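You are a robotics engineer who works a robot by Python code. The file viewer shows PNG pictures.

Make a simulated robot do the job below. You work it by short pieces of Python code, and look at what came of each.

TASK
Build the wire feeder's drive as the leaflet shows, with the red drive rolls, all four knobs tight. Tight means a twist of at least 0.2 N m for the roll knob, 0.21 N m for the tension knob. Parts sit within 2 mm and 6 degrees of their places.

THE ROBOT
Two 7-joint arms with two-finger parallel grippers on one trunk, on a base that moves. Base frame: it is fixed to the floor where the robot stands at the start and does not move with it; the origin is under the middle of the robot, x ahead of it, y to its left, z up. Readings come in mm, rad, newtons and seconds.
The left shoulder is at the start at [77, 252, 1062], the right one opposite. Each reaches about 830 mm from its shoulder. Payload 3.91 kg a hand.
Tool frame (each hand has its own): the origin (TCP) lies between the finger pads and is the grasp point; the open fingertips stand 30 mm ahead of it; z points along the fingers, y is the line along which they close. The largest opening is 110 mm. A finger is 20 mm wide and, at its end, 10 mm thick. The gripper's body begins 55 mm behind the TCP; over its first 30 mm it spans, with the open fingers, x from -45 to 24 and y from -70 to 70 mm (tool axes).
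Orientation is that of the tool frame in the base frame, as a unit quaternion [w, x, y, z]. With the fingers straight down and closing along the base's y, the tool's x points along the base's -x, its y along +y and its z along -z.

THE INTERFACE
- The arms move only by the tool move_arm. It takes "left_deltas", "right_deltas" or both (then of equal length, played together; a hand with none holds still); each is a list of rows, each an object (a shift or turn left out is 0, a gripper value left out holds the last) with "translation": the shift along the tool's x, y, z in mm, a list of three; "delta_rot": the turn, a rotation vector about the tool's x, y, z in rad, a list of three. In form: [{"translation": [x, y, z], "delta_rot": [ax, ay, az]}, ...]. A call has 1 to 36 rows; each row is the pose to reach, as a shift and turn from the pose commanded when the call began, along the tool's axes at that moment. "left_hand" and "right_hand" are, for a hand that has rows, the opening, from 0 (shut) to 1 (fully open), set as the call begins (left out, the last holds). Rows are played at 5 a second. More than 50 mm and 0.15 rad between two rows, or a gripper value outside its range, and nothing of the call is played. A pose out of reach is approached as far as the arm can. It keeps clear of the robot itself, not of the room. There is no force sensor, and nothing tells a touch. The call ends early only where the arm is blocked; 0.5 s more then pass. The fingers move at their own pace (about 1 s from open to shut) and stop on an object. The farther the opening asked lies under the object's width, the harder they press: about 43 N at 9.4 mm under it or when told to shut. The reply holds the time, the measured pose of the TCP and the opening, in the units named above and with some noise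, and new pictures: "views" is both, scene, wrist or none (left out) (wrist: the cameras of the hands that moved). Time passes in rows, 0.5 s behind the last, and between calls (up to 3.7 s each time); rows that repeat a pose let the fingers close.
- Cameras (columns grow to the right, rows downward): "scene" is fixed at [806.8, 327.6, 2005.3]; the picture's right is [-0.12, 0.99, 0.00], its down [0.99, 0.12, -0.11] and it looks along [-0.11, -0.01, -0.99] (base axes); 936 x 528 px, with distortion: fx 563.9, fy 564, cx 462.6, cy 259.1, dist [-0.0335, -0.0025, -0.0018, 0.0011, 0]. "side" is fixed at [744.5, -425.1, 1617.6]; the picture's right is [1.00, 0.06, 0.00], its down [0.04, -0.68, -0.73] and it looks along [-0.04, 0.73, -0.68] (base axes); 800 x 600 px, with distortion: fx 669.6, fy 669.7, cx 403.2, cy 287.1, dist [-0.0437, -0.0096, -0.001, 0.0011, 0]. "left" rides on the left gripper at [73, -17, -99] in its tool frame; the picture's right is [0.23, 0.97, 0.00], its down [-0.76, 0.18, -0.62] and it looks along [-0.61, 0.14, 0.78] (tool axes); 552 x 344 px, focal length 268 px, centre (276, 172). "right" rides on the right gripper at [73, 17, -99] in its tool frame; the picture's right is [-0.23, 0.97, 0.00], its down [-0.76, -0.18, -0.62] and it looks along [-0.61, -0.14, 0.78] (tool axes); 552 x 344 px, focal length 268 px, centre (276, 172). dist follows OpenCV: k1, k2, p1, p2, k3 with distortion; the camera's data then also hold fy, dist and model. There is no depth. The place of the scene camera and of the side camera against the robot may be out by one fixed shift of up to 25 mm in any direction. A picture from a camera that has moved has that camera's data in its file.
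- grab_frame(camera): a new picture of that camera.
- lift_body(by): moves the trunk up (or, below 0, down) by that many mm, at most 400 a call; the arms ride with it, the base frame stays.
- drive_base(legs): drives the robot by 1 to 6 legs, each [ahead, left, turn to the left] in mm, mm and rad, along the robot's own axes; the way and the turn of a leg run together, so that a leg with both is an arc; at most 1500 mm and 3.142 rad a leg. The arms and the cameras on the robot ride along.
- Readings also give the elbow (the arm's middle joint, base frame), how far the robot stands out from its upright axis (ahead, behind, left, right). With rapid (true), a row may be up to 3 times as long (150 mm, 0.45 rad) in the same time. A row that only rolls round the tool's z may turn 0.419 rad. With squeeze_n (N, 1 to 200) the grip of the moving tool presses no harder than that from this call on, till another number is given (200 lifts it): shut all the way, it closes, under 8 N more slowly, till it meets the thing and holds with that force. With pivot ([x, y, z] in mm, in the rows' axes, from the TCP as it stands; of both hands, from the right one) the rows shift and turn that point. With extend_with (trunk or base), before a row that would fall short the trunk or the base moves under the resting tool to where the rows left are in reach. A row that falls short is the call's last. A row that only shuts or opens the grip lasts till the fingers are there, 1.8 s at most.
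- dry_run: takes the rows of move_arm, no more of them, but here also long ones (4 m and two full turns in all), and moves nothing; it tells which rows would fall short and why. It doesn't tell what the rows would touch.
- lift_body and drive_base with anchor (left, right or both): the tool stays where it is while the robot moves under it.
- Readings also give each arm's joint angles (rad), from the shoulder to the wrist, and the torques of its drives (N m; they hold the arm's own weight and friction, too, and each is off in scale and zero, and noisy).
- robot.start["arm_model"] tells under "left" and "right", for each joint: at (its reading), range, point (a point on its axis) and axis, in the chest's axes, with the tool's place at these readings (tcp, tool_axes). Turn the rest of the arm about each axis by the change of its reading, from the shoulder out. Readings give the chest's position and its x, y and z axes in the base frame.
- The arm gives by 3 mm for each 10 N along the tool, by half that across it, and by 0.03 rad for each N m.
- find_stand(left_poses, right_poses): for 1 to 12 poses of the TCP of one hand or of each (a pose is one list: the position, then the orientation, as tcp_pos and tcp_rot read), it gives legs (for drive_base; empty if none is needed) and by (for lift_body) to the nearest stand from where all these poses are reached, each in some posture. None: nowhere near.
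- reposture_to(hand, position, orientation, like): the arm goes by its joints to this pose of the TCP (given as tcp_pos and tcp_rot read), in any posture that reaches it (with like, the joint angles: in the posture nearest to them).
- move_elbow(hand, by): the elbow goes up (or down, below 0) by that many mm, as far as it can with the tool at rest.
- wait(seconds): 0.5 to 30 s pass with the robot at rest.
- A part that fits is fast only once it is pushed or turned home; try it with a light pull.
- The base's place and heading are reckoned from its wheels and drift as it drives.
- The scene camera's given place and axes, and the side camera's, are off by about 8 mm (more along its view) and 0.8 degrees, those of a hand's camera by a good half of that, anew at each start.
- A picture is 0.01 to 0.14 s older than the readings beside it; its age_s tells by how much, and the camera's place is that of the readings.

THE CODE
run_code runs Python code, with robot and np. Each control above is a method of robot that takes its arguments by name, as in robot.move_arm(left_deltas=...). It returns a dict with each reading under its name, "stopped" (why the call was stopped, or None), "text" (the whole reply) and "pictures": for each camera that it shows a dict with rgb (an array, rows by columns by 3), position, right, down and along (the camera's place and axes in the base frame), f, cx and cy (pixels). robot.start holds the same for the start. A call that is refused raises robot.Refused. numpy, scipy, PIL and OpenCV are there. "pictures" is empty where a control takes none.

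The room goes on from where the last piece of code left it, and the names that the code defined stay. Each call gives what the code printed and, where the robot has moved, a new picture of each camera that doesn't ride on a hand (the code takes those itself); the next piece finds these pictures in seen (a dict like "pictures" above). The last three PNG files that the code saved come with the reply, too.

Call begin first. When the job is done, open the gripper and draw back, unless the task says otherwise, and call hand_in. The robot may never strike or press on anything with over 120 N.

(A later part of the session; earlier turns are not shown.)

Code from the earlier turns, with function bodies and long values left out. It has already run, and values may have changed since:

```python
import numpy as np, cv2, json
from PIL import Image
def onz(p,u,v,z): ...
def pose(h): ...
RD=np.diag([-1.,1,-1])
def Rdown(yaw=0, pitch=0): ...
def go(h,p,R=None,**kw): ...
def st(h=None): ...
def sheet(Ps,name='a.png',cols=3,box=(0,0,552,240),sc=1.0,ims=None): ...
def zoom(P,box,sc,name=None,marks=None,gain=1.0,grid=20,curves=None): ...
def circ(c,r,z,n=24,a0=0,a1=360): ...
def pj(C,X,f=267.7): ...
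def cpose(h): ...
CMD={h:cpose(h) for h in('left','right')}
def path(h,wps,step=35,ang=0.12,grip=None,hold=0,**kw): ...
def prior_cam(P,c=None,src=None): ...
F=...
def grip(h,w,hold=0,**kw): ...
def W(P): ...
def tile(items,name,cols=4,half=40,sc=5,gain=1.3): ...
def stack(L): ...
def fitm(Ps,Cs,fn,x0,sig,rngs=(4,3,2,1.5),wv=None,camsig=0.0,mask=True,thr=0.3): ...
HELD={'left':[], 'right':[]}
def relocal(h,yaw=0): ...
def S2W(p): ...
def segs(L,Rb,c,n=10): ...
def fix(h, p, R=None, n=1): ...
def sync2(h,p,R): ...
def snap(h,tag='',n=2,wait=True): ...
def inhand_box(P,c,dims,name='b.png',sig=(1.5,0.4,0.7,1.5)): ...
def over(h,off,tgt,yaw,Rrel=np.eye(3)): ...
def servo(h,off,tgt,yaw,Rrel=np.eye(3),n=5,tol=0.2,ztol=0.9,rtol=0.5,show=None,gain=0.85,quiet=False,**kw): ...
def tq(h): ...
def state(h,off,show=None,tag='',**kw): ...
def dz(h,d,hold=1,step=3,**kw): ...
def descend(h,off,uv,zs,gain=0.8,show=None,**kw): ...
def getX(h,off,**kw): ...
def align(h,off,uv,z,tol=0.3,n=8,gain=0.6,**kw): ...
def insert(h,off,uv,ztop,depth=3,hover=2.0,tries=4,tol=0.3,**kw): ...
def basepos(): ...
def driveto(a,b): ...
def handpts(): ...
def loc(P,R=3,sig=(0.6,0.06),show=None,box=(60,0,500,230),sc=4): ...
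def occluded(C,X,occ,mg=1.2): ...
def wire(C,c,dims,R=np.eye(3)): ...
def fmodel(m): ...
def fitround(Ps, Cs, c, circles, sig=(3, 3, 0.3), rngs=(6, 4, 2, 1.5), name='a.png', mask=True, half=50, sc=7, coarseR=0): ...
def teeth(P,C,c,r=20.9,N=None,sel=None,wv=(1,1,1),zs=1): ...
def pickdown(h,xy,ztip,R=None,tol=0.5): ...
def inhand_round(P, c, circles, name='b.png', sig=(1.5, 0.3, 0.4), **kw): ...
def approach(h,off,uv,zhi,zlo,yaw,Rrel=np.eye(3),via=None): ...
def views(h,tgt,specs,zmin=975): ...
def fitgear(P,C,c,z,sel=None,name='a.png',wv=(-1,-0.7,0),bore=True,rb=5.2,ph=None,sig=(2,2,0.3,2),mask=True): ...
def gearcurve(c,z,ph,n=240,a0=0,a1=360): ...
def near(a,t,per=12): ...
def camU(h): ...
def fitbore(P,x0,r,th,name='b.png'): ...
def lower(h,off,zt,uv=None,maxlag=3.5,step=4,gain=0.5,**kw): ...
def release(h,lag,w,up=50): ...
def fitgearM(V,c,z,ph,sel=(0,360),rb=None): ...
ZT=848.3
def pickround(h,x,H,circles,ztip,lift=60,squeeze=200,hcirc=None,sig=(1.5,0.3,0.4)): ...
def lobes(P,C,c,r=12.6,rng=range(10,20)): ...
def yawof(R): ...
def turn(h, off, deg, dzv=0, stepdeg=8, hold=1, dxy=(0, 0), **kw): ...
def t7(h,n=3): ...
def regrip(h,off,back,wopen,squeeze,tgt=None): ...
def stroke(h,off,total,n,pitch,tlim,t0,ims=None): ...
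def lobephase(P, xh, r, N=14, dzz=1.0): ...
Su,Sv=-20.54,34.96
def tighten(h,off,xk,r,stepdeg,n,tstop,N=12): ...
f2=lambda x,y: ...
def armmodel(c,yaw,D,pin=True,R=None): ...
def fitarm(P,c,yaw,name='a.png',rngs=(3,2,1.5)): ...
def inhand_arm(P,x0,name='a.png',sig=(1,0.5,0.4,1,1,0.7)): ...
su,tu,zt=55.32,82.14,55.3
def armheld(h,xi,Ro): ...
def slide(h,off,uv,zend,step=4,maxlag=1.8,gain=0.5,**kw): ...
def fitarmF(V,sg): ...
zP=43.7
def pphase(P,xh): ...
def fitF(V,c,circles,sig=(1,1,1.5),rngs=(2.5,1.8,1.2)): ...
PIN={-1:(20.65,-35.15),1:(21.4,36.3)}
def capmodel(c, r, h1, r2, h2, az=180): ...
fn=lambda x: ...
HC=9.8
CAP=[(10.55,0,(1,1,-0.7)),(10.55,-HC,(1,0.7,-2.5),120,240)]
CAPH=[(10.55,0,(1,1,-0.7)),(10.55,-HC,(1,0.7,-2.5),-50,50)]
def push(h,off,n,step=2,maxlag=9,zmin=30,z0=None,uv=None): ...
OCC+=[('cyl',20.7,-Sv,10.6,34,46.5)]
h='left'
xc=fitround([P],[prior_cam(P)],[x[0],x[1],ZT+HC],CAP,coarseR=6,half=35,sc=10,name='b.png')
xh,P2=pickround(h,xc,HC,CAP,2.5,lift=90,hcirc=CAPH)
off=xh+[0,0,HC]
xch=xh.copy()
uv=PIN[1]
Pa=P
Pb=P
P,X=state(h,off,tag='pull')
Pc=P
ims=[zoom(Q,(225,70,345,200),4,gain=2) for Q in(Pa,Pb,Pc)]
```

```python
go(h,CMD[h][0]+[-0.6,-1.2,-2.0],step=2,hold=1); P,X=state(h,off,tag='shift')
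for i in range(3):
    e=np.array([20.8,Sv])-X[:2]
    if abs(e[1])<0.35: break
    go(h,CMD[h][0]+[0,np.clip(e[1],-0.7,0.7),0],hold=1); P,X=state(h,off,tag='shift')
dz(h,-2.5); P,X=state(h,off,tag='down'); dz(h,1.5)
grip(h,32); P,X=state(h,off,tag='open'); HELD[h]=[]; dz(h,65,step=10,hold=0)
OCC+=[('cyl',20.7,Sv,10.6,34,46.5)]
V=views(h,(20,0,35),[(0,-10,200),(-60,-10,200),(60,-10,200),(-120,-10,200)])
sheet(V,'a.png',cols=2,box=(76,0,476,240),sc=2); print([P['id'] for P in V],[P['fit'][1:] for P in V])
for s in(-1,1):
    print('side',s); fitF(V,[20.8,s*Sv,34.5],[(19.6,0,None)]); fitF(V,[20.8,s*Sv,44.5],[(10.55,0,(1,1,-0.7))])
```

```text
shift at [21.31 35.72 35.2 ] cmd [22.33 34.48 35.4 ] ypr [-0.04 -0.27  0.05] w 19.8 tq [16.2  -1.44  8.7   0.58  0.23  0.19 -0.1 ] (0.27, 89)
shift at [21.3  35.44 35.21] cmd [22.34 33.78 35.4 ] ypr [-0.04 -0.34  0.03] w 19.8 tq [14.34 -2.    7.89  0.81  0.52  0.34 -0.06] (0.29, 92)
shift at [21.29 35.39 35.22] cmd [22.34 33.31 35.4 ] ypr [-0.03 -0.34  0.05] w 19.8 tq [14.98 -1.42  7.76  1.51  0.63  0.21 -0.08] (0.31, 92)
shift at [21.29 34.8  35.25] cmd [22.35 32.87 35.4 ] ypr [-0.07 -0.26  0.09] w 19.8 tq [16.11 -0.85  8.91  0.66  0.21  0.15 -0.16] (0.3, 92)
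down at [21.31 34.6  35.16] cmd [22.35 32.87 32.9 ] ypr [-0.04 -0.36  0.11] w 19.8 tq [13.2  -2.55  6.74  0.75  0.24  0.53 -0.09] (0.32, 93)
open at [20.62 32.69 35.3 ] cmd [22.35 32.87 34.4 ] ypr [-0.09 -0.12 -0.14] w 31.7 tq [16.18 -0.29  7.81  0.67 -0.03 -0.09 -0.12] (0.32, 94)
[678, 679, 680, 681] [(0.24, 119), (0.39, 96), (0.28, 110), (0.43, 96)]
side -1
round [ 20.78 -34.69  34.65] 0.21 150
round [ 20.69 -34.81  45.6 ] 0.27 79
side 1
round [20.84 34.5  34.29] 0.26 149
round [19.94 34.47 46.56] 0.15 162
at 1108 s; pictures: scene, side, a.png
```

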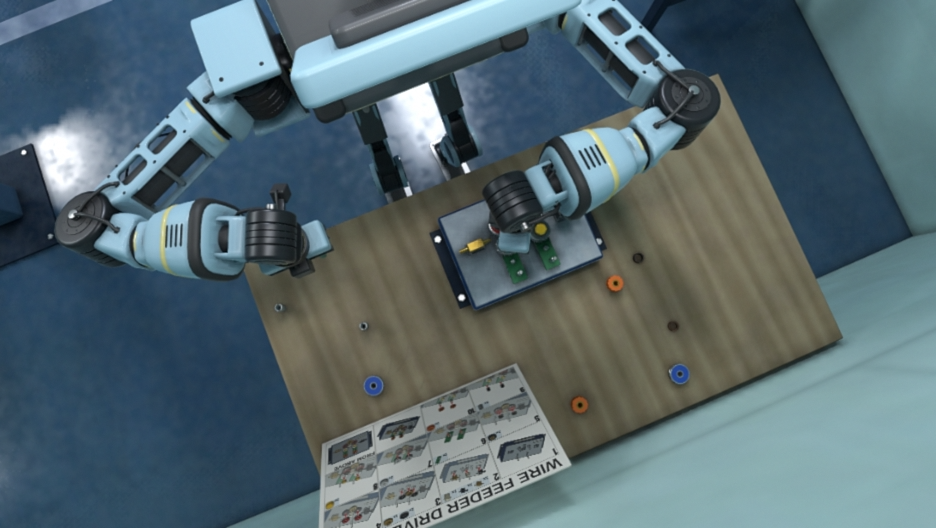

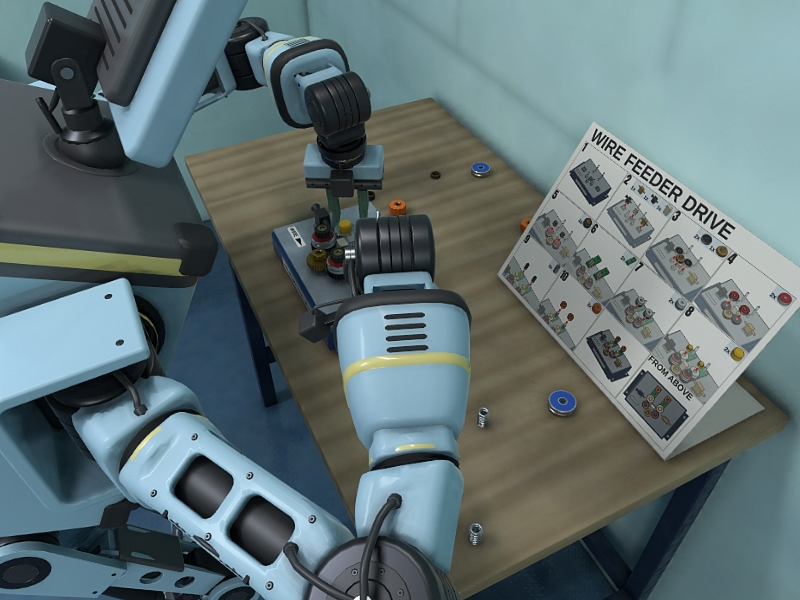

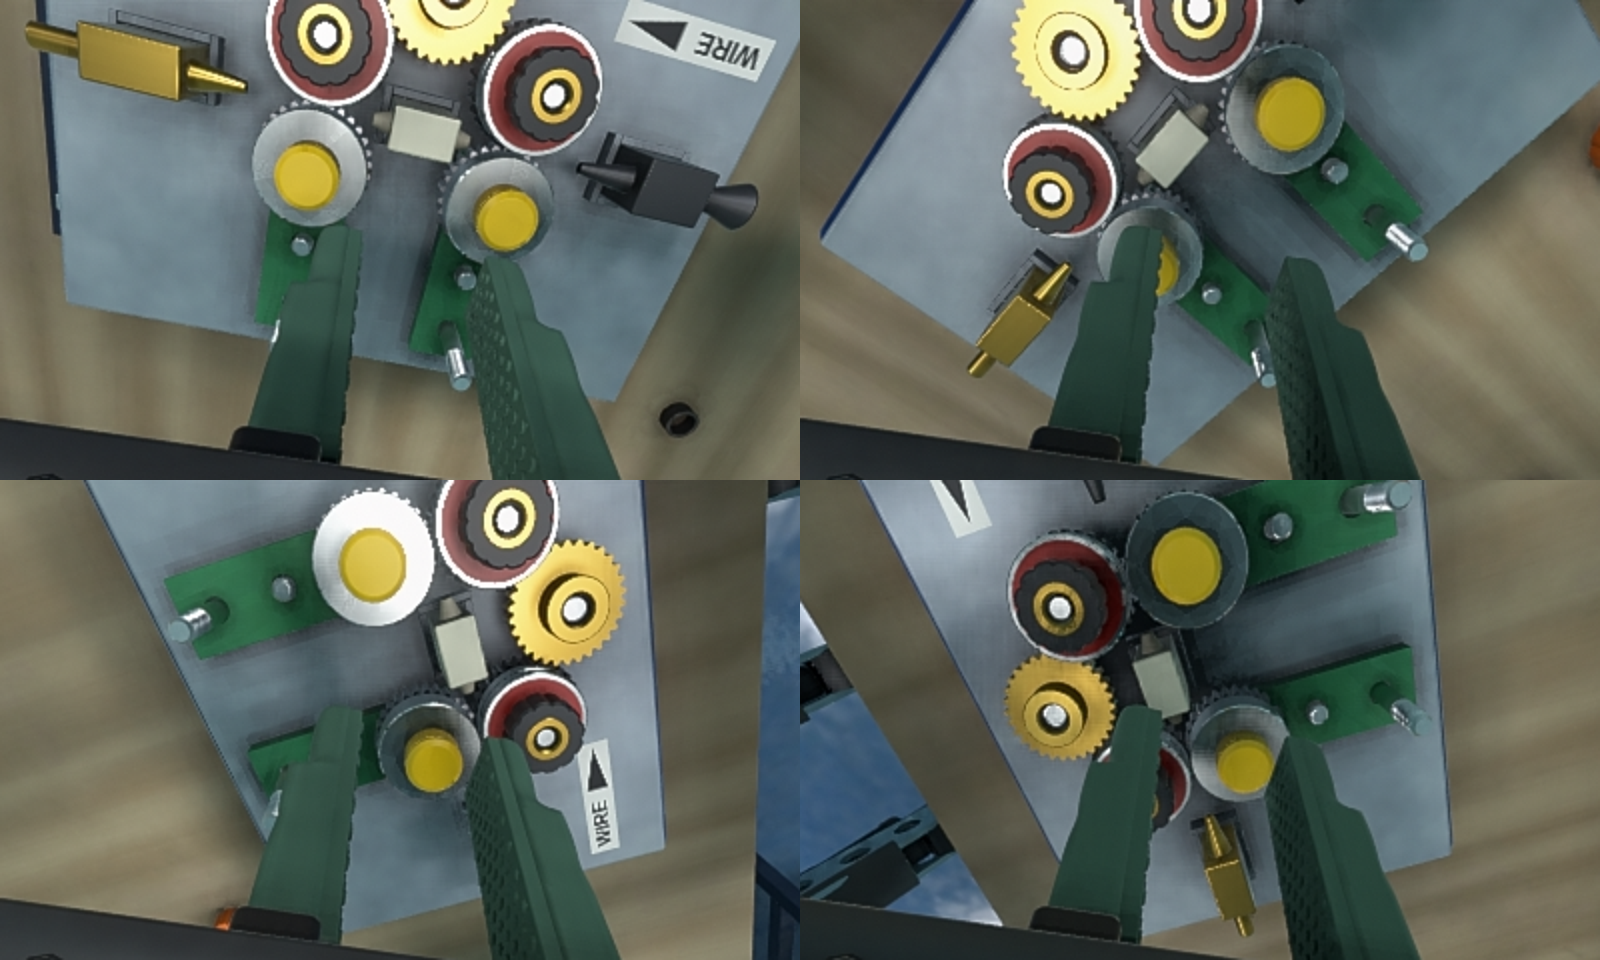

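```python
Vcap=V
path('left',[([CMD['left'][0][0],CMD['left'][0][1],1030],None),([800,360,1030],Rdown(-10))],step=45,ang=0.149)
h='right'; x=S2W([792,-279.6,ZT+27]); print(x)
grip(h,34); path(h,[([x[0],x[1],1000],Rdown(0))])
Ps=[]
for yw,z in((-60,935),(0,922)):
    fix(h,[x[0],x[1],z],Rdown(yw)); Ps.append(snap(h))
tile([(P,x-[0,0,10],dict(curves=[pj(prior_cam(P),circ(x,7.5,x[2],40)[0]),pj(prior_cam(P),circ(x,7.5,ZT,40)[0])])) for P in Ps],'a.png',cols=2,half=30,sc=13,gain=1.2)
```

```text
[ 789.52 -282.86  875.3 ]
at 1120 s; pictures: scene, side, a.png
```

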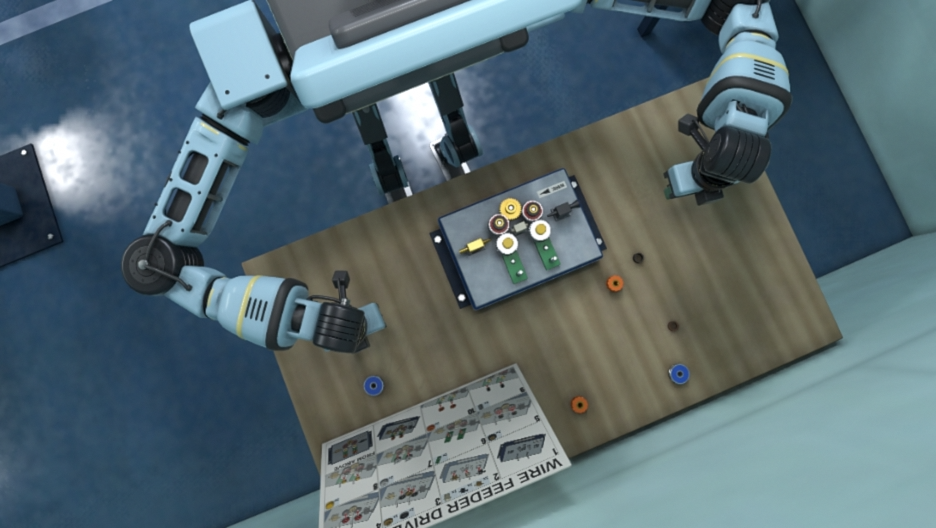

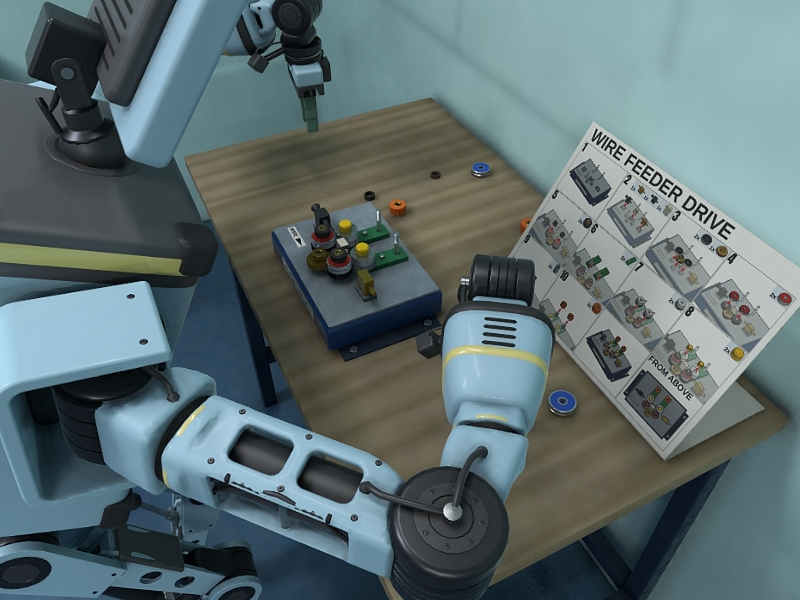

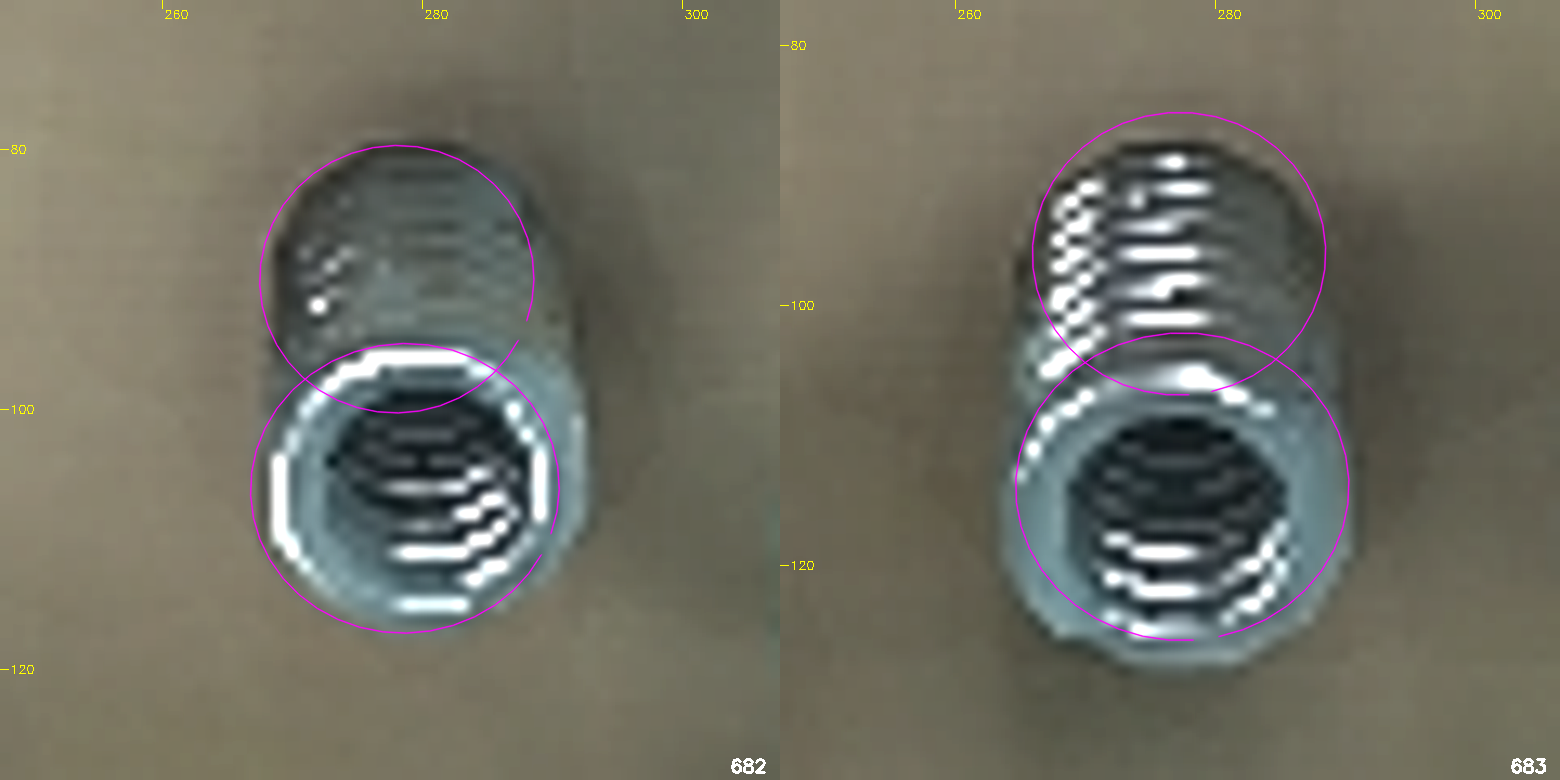

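```python
def spmodel(c,r,H,az,tilt=(0,0)):
    # c = bottom centre; az = direction to the camera
    top=(c[0]+tilt[0],c[1]+tilt[1])
    return stack([circ(c[:2],r,c[2]+1.0,20,az-70,az+70),circ(top,r,c[2]+H-1.0,28,az+180-95,az+180+95)])
WSP=np.vstack([np.tile(np.array([-1,-0.3,0.5])/1.15,(20,1)),np.tile(np.array([-1,0.3,1])/1.45,(28,1))])
def fitspring(P,C,c,r=7.8,H=27.5,sig=(2,2,0.3,0.01,0.01),name=None,mask=True,rngs=(3,2,1.5)):
    az=np.degrees(np.arctan2(C[0][1]-c[1],C[0][0]-c[0]))
    fn=lambda x:spmodel(x[:3],x[3],x[4],az)
    x,e,n=fitm([P],[C],fn,[*c[:3],r,H],sig,rngs=rngs,wv=WSP,mask=mask,thr=0.15); print('spring',x,e,n)
    m=pj(C,np.array([[x[0],x[1],x[2]+H*0.6]]))[0]
    im=zoom(P,(m[0]-30,m[1]-30,m[0]+30,m[1]+30),12,name,marks=pj(C,fn(x)[0]),gain=1.3); return x,im[:700,:700]
o=[fitspring(P,prior_cam(P),[x[0]+1,x[1]-0.5,ZT],sig=(2,2,0.2,1,2)) for P in Ps]
Image.fromarray(np.hstack([k[1] for k in o])).save('a.png')
```

```text
spring [ 790.46 -282.27  848.3     7.91   27.35] 0.14 48
spring [ 790.89 -283.5   848.3     8.03   27.14] 0.15 48
at 1120 s; pictures: a.png
```

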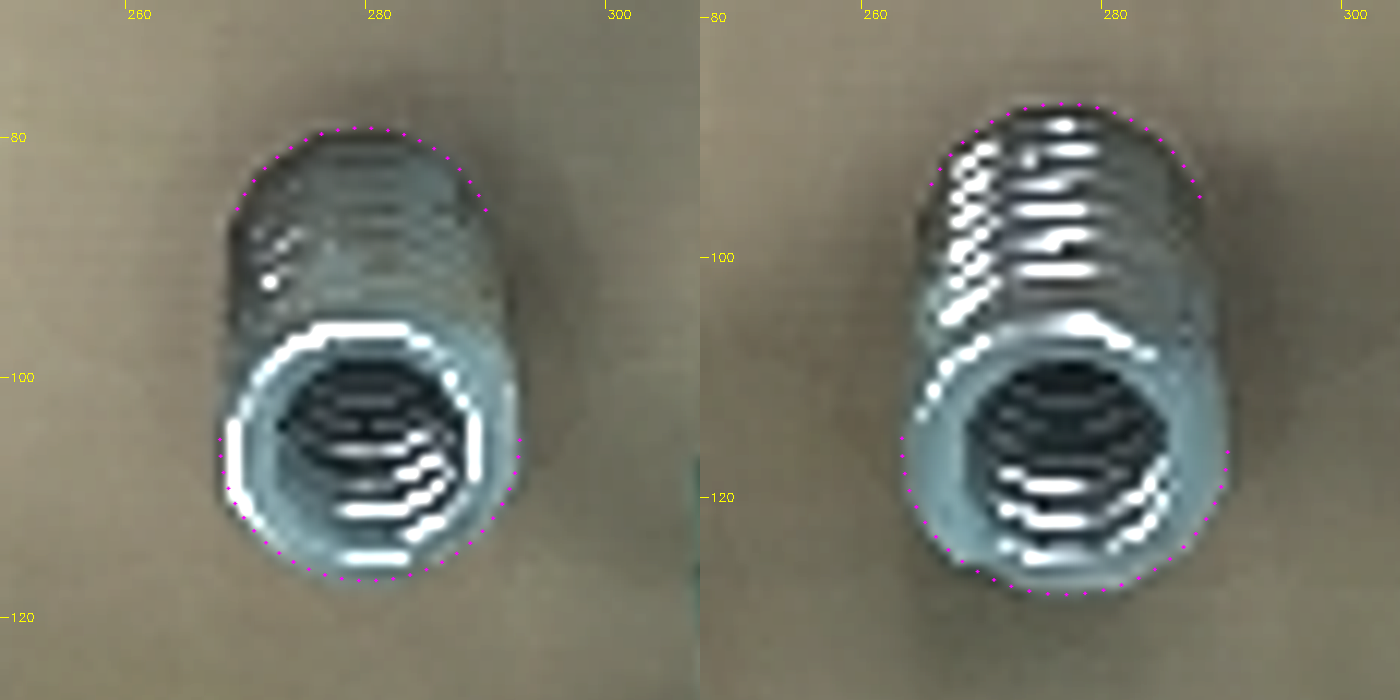

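```python
RS,HS=7.95,27.2
def pickspring(h,x,ztip=9):
    P0=pickdown(h,x,ZT+ztip)
    for i in range(3):
        x0,_=fitspring(P0,prior_cam(P0),[x[0],x[1],ZT],RS,HS); it=P0['ms'][1].T@(x0[:3]-P0['ms'][0]); print('in tool',it)
        if abs(it[1])<0.8 and abs(it[0])<1.3: break
        d=P0['ms'][1]@[it[0],it[1],0]; go(h,CMD[h][0]+0.7*np.array([d[0],d[1],0]),hold=1); P0=snap(h)
    assert abs(it[1])<1.5 and abs(it[0])<2
    grip(h,0,hold=3,squeeze_n=15); P1=snap(h); print('w',P1['w'])
    dz(h,70,step=20,hold=0); P2=snap(h,n=3); print('w',P2['w'])
    xs,im=fitspring(P2,camU(h),[-it[0],0,-it[2]],RS,HS,sig=(1.5,0.3,0.4,0.01,0.01),name='a.png',rngs=(2,1.5,1.2))
    off=RD@xs[:3]; HELD[h]=[('tcyl',off[0],0,8,off[2]-HS,off[2])]
    return off,P2
off,P2=pickspring(h,(o[0][0][:2]+o[1][0][:2])/2); print(off)
```

```text
pickdown err [ 1.07 -0.47 -0.2 ]
spring [ 790.75 -283.5   848.41    7.95   27.2 ] 0.24 44
in tool [ 0.79 -0.17 38.69]
w 15.3
w 15.3
spring [ -0.85  -0.06 -38.46   7.95  27.2 ] 0.16 28
[ 0.85 -0.06 38.46]
at 1127 s; pictures: scene, side, a.png
```

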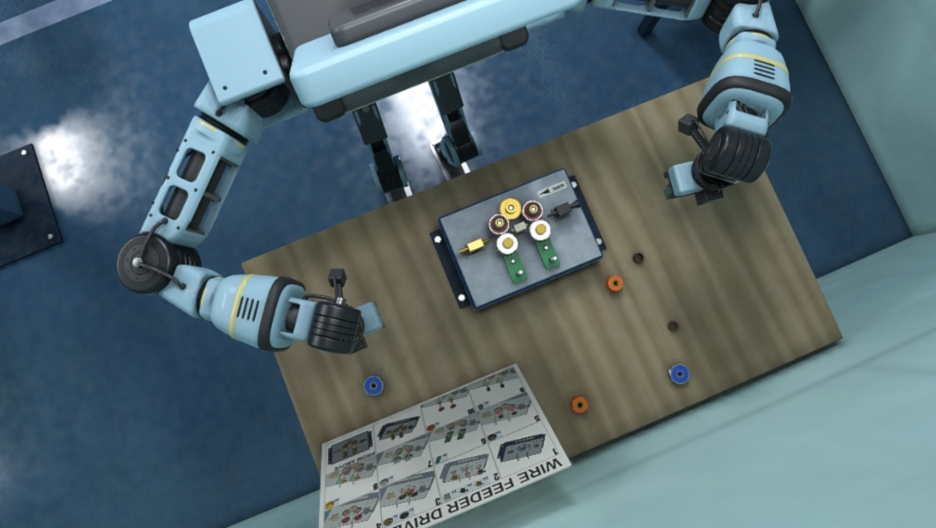

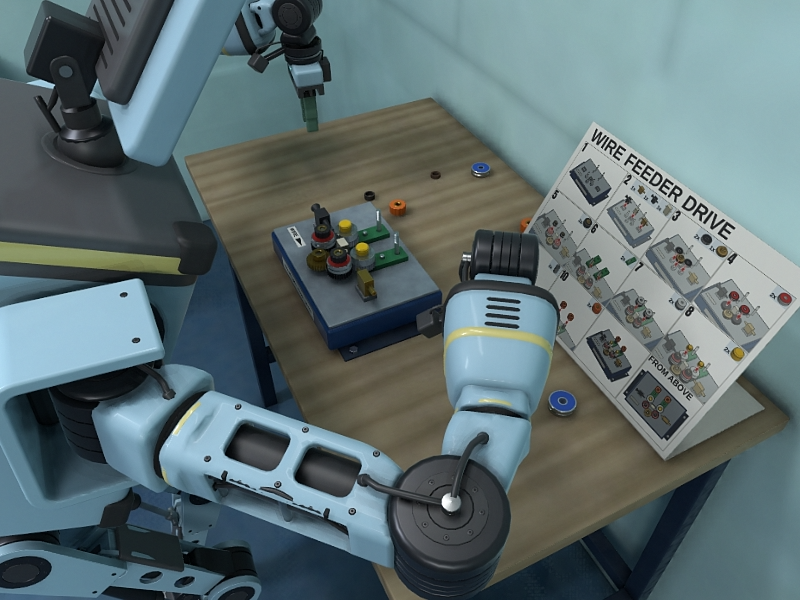

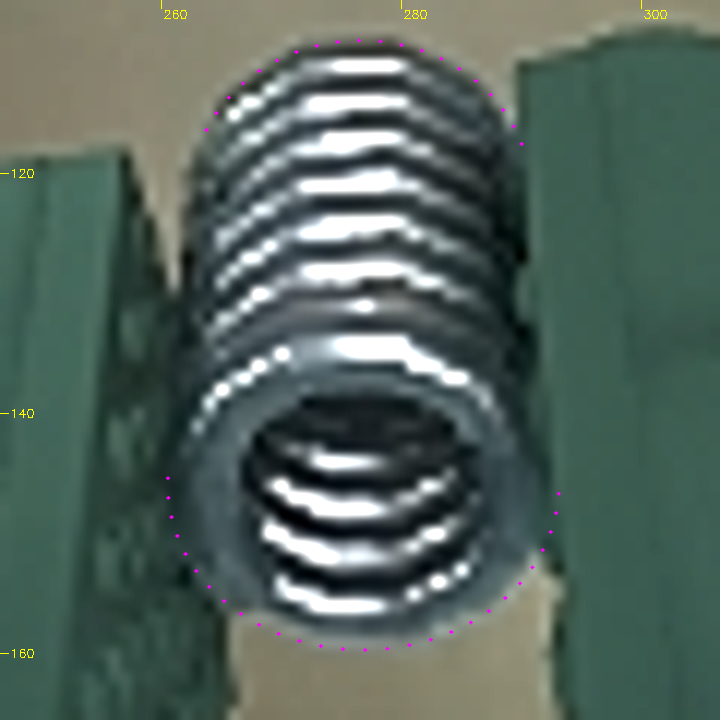

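```python
uv=(tu,Sv)
approach(h,off,uv,zt+22,zt+5,-140)
ok,P,X=insert(h,off,uv,zt,depth=4,hover=2.5,tol=0.45,show='b.png',sc=3); print(ok)
xs,im=fitspring(P,camU(h),RD@off,RS,HS,sig=(1.5,0.3,0.4,0.01,0.01),name='a.png',rngs=(2,1.5,1.2))
```

```text
servo 0 err [-0.62 -0.24  0.96] rot [ 0.17  0.06 -0.07] (0.39, 86)
  servo 1 err [-0.58 -0.16 -0.13] rot [ 0.04 -0.04 -0.14] (0.25, 81)
  aligned 8 [82.93 35.14 58.15] err [-0.79 -0.18 -0.35] (0.39, 80)
  try 0 [81.5  33.81 51.75] lag 0.45 tq [27.93  1.13  7.96 -0.41 -0.19  0.02  0.  ]
True
spring [ -1.38   0.01 -38.46   7.95  27.2 ] 0.54 8
at 1139 s; pictures: scene, side, b.png, a.png
```

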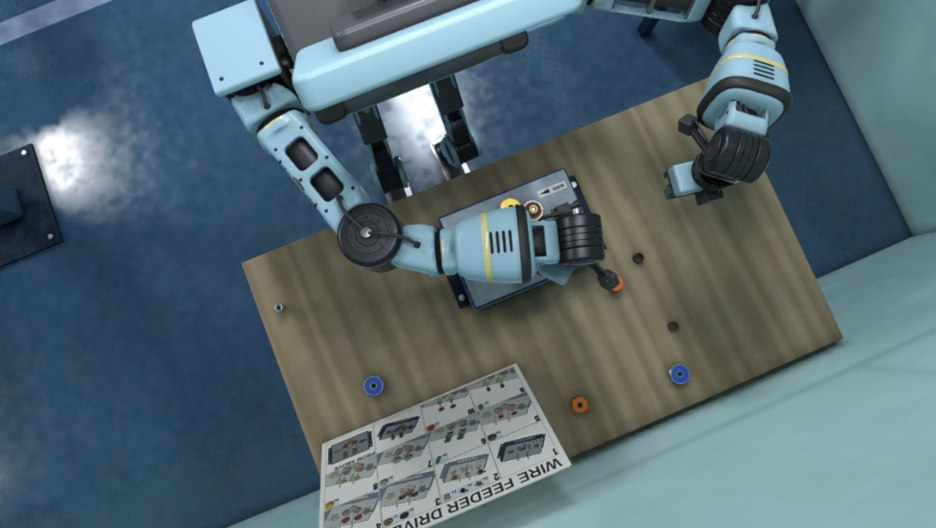

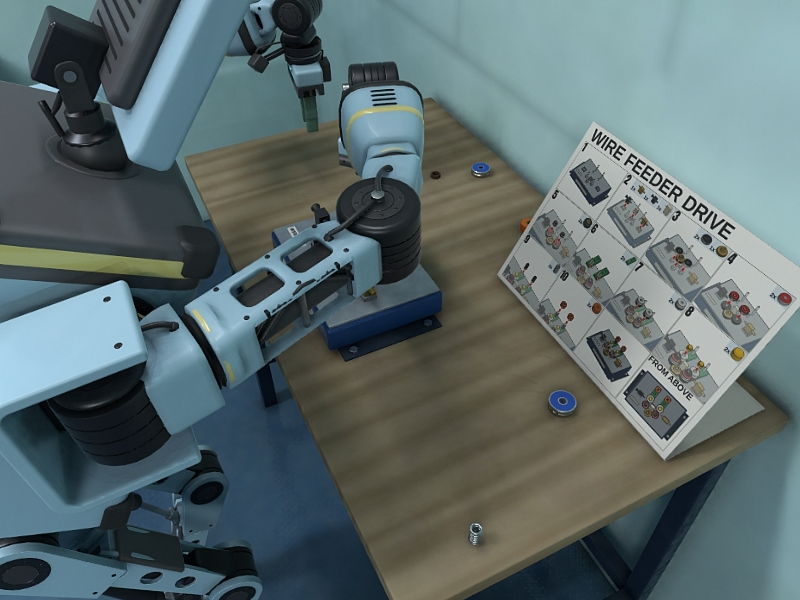

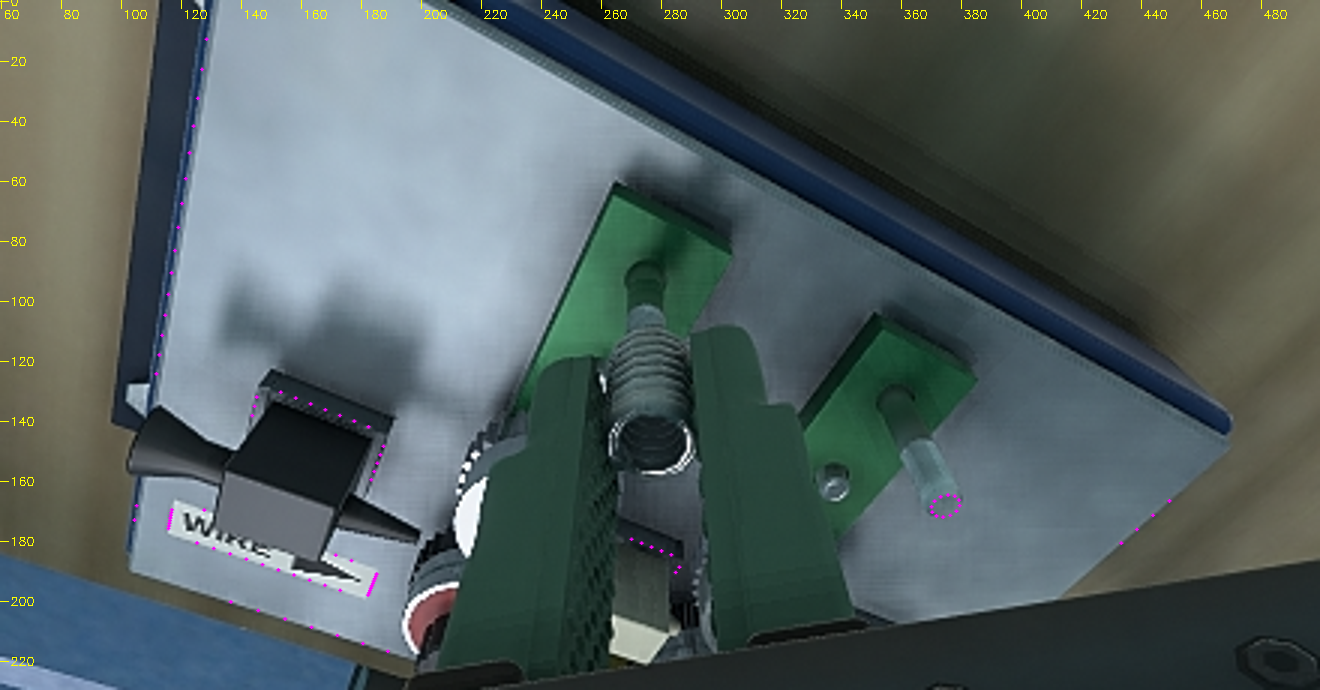

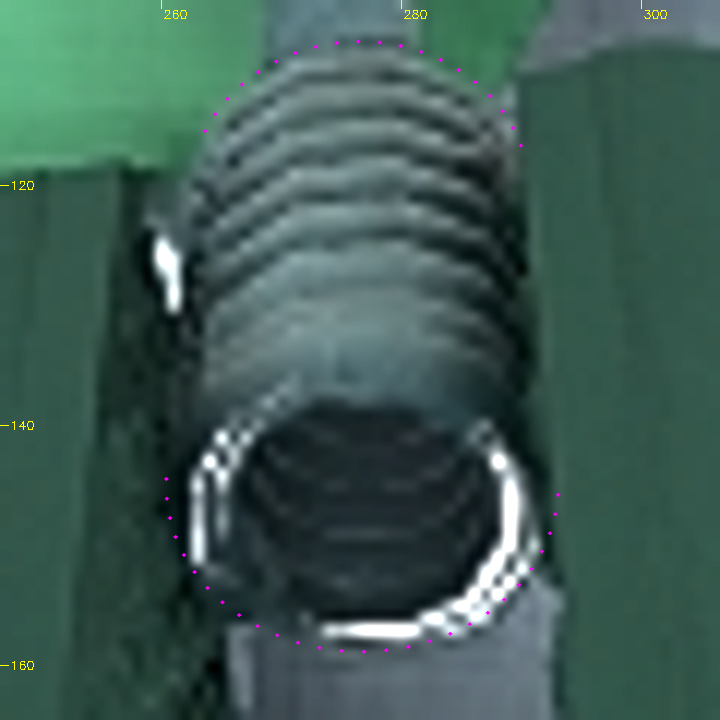

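```python
P,X,lag=lower(h,off,10.9,uv,maxlag=1.8,step=4.5); zoom(P,(220,60,340,190),6,'a.png',gain=1.6);
```

```text
z [82.23 34.85 46.24] lag -1.0 tq [28.45  0.65  8.24 -0.28 -0.18 -0.16 -0.04] w 15.3 (0.44, 80)
  z [82.35 35.67 42.96] lag 0.2 tq [28.29  0.06  8.59 -0.6  -0.11 -0.19 -0.1 ] w 15.3 (0.37, 80)
  z [82.1  34.84 37.71] lag -0.5 tq [28.13 -0.16  8.41 -0.73 -0.14 -0.17 -0.07] w 15.3 (0.35, 77)
  z [82.56 35.78 34.26] lag 0.5 tq [28.56 -0.05  8.07 -0.54 -0.11 -0.29 -0.09] w 15.3 (0.43, 72)
  z [82.49 35.7  30.68] lag 1.5 tq [28.25  0.7   8.38 -0.48 -0.17 -0.26 -0.08] w 15.3 (0.45, 60)
  z [79.24 33.76 27.32] lag 2.6 tq [28.51  0.55  8.52 -0.11 -0.09 -0.02 -0.02] w 15.3 (0.43, 57)
at 1144 s; pictures: scene, side, a.png
```

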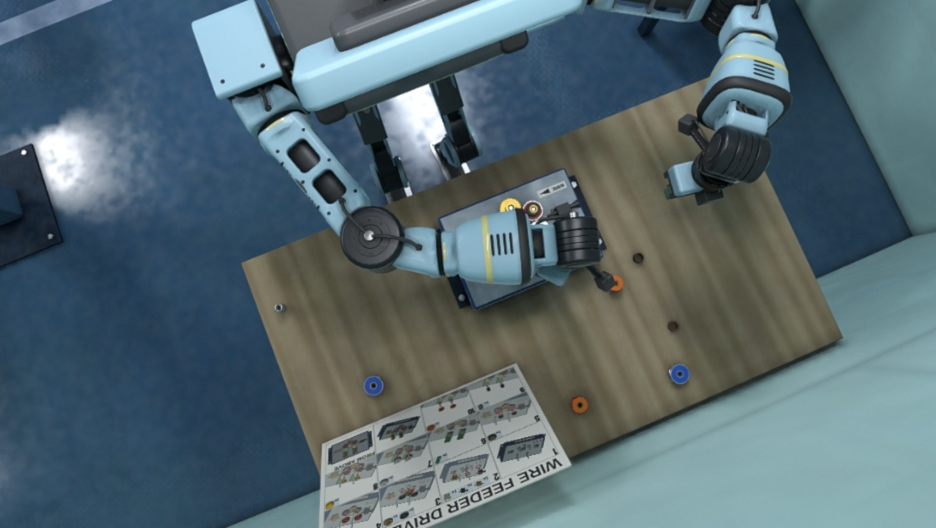

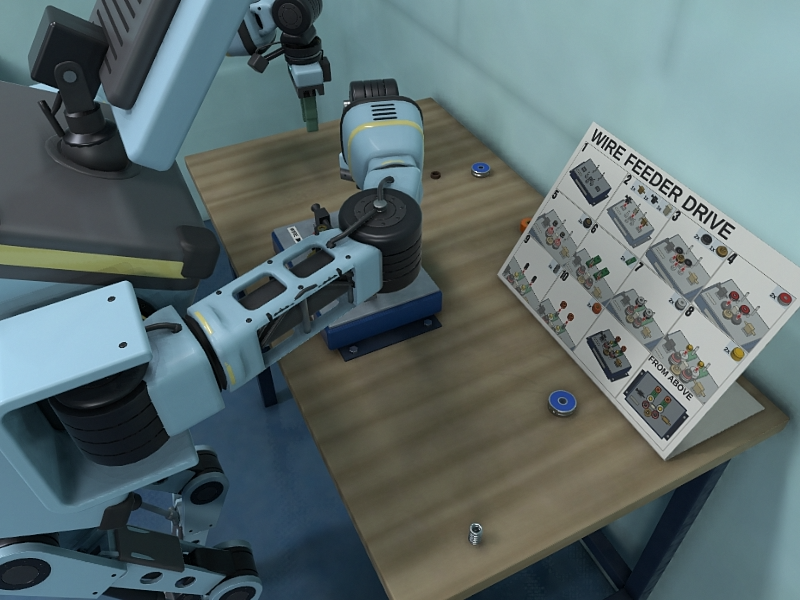

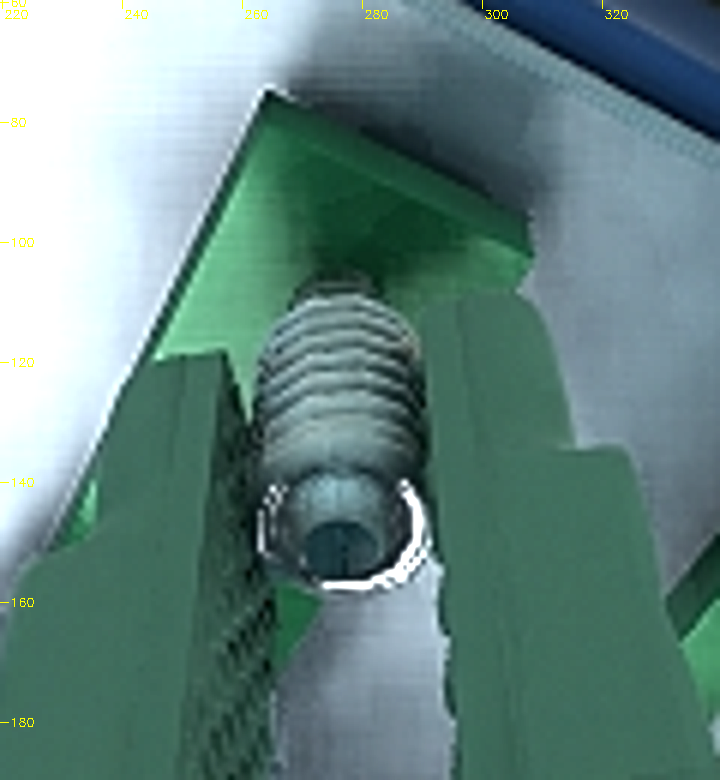

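```python
def zF(h,off):
    a=cpose(h); b=pose(h); return ((a[0]+a[1]@off)[2]+(b[0]+b[1]@off)[2])/2-F[2]
print(zF(h,off),tq(h))
dz(h,-5); print(zF(h,off),tq(h)); dz(h,-5); print(zF(h,off),tq(h))
t0=tq(h)
for i in range(5):
    dz(h,-1.5); z=zF(h,off); print(z,tq(h))
    if t0[0]-tq(h)[0]>1.8: break
P=snap(h); zoom(P,(220,60,340,190),6,'a.png',gain=1.6);
```

```text
25.457142323305447 [28.51  0.55  8.52 -0.11 -0.09 -0.02 -0.02]
19.30164601406159 [28.71 -0.33  8.37 -0.25 -0.14 -0.21 -0.03]
14.17331222068583 [28.29  0.05  8.46 -0.12 -0.18 -0.23  0.  ]
12.716666740084065 [28.56  0.29  8.63 -0.2  -0.18 -0.12 -0.05]
11.825971632581286 [28.65  0.29  8.95 -0.15 -0.1  -0.17 -0.04]
10.695981221462034 [26.16 -0.02  7.2  -0.06  0.16 -0.17  0.  ]
at 1147 s; pictures: scene, side, a.png
```

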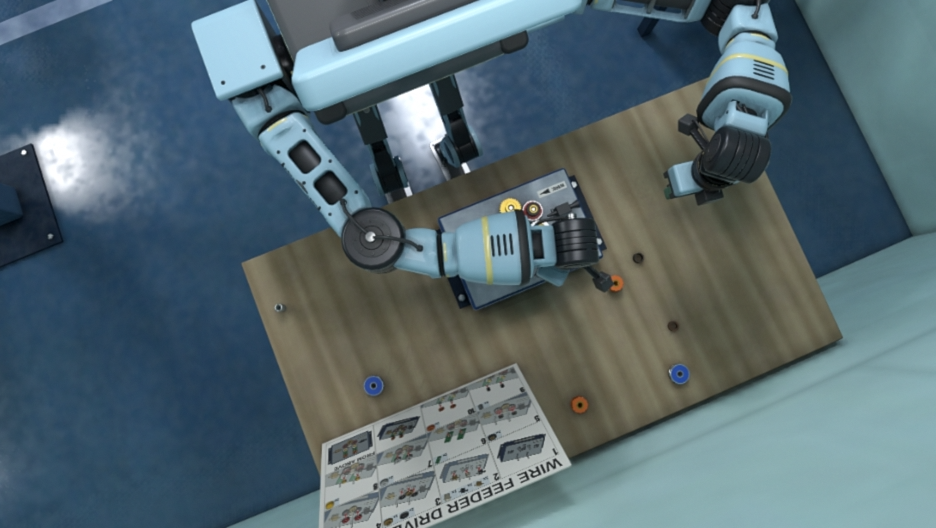

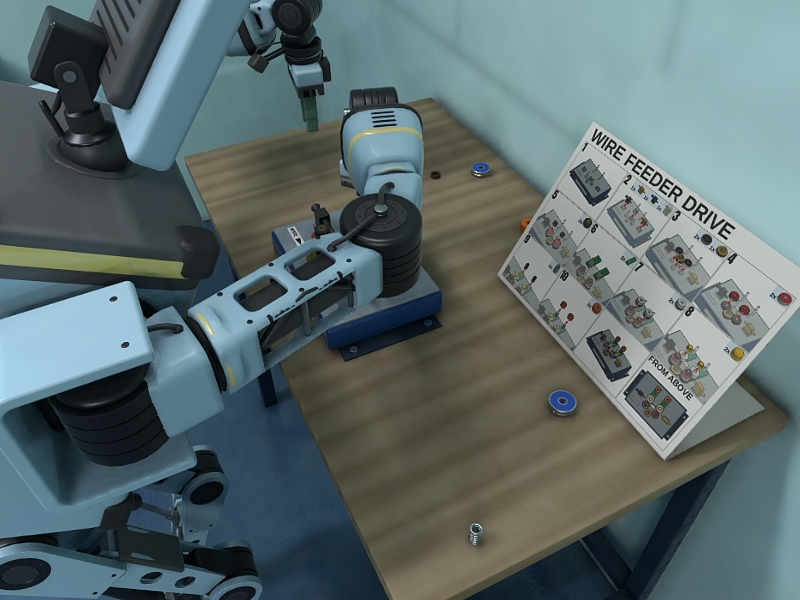

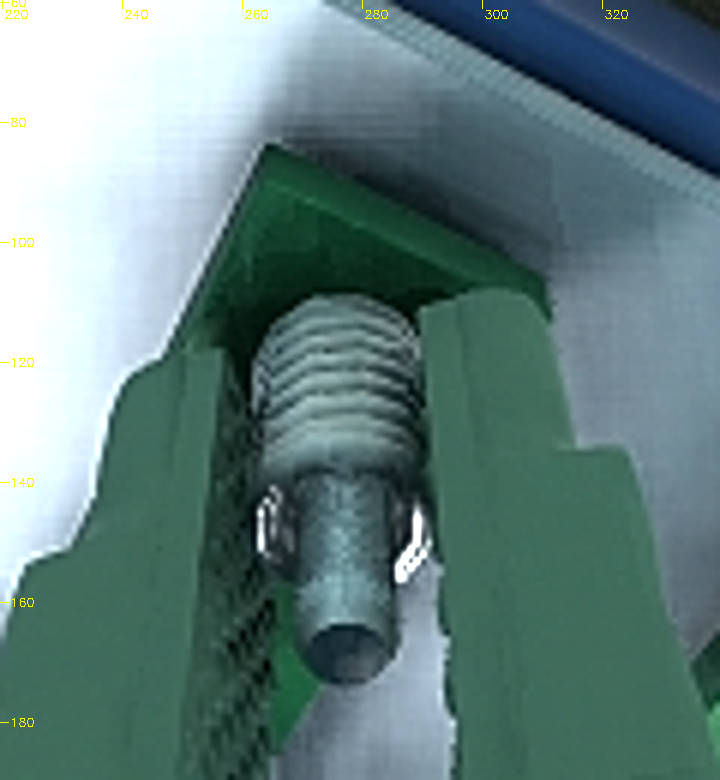

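```python
release(h,1.3,26,up=75)
OCC+=[('cyl',tu,Sv,8,11,38.2)]
x=np.array([690,-431,ZT+27])
path(h,[([800,-100,1030],Rdown(-80)),([x[0],x[1],1000],Rdown(-25))],step=45,ang=0.149)
grip(h,34); fix(h,[x[0],x[1],935],Rdown(-25)); P=snap(h); st(h)
zoom(P,(176,20,376,200),5,'a.png',gain=1.3,curves=[pj(prior_cam(P),circ(x,8,x[2],40)[0]),pj(prior_cam(P),circ(x,8,ZT,40)[0])]);
```

```text
right [ 690.32 -431.89  935.7 ] ypr [-24.81   0.     0.  ] w 33.6 q [ 1.76  1.48 -1.3   2.13 -1.6   1.57 -2.07] elb [ 428.32 -591.45 1126.2 ]
base [305.31 -10.75] 0.494 chest [ 354.04  -10.04 1142.2 ]
at 1157 s; pictures: scene, side, a.png
```

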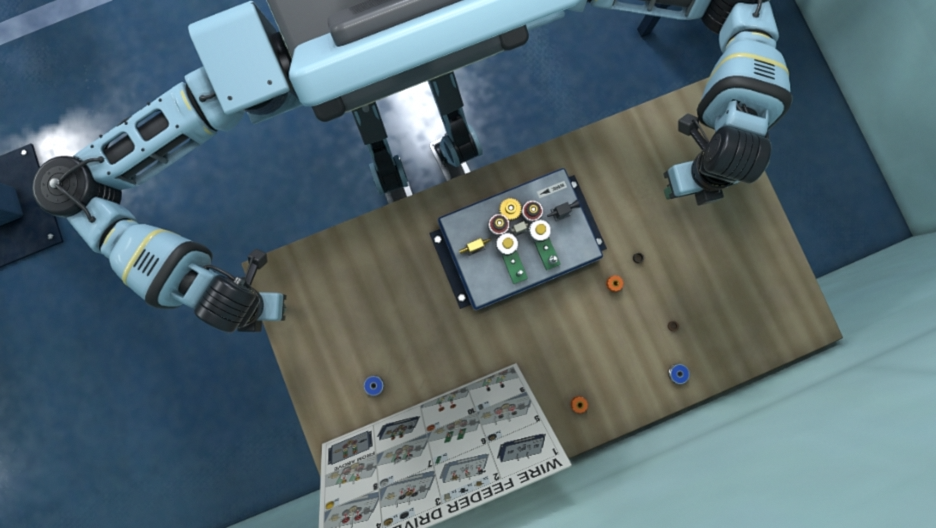

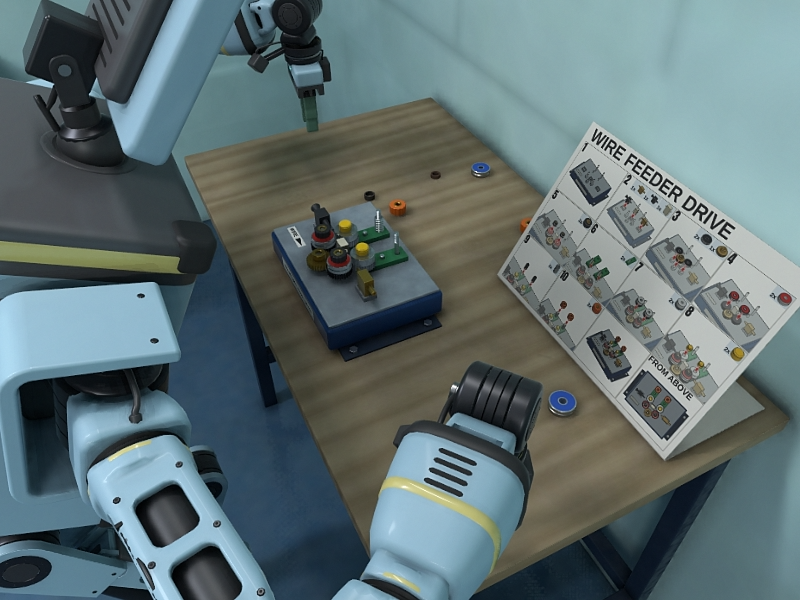

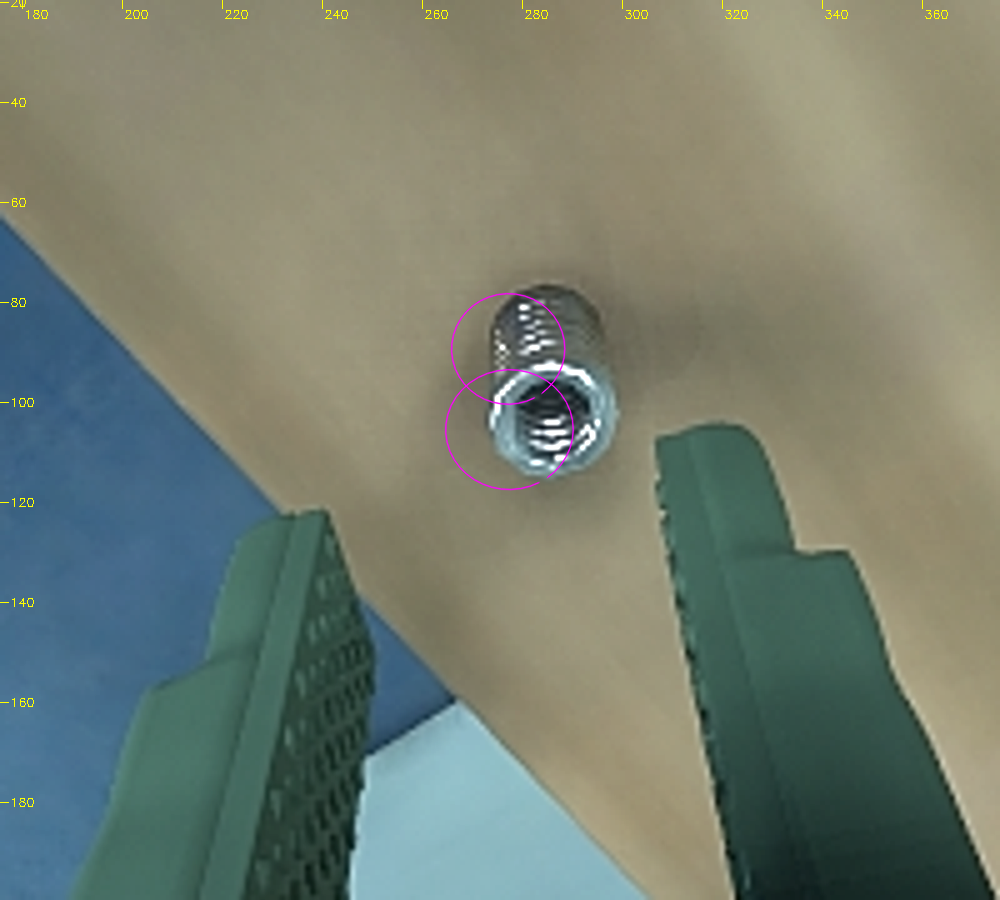

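```python
c=onz(W(P),286.3,103,ZT+26); print(c)
xs,_=fitspring(P,prior_cam(P),[c[0],c[1],ZT],RS,HS)
fix(h,[xs[0],xs[1],920],Rdown(-25)); P=snap(h); xs2,_=fitspring(P,prior_cam(P),xs,RS,HS)
off,P2=pickspring(h,(xs[:2]+xs2[:2])/2); print(off)
```

```text
[ 692.3  -425.72  874.3 ]
spring [ 692.11 -425.75  848.39    7.95   27.2 ] 0.13 48
spring [ 691.03 -425.24  848.36    7.95   27.2 ] 0.15 48
pickdown err [ 0.29 -0.79 -0.58]
spring [ 691.42 -426.75  848.42    7.95   27.2 ] 0.26 45
in tool [ 0.2  -0.59 38.3 ]
w 15.6
w 15.6
spring [ -0.3   -0.19 -38.12   7.95  27.2 ] 0.15 23
[ 0.3  -0.19 38.12]
at 1165 s; pictures: scene, side, a.png
```

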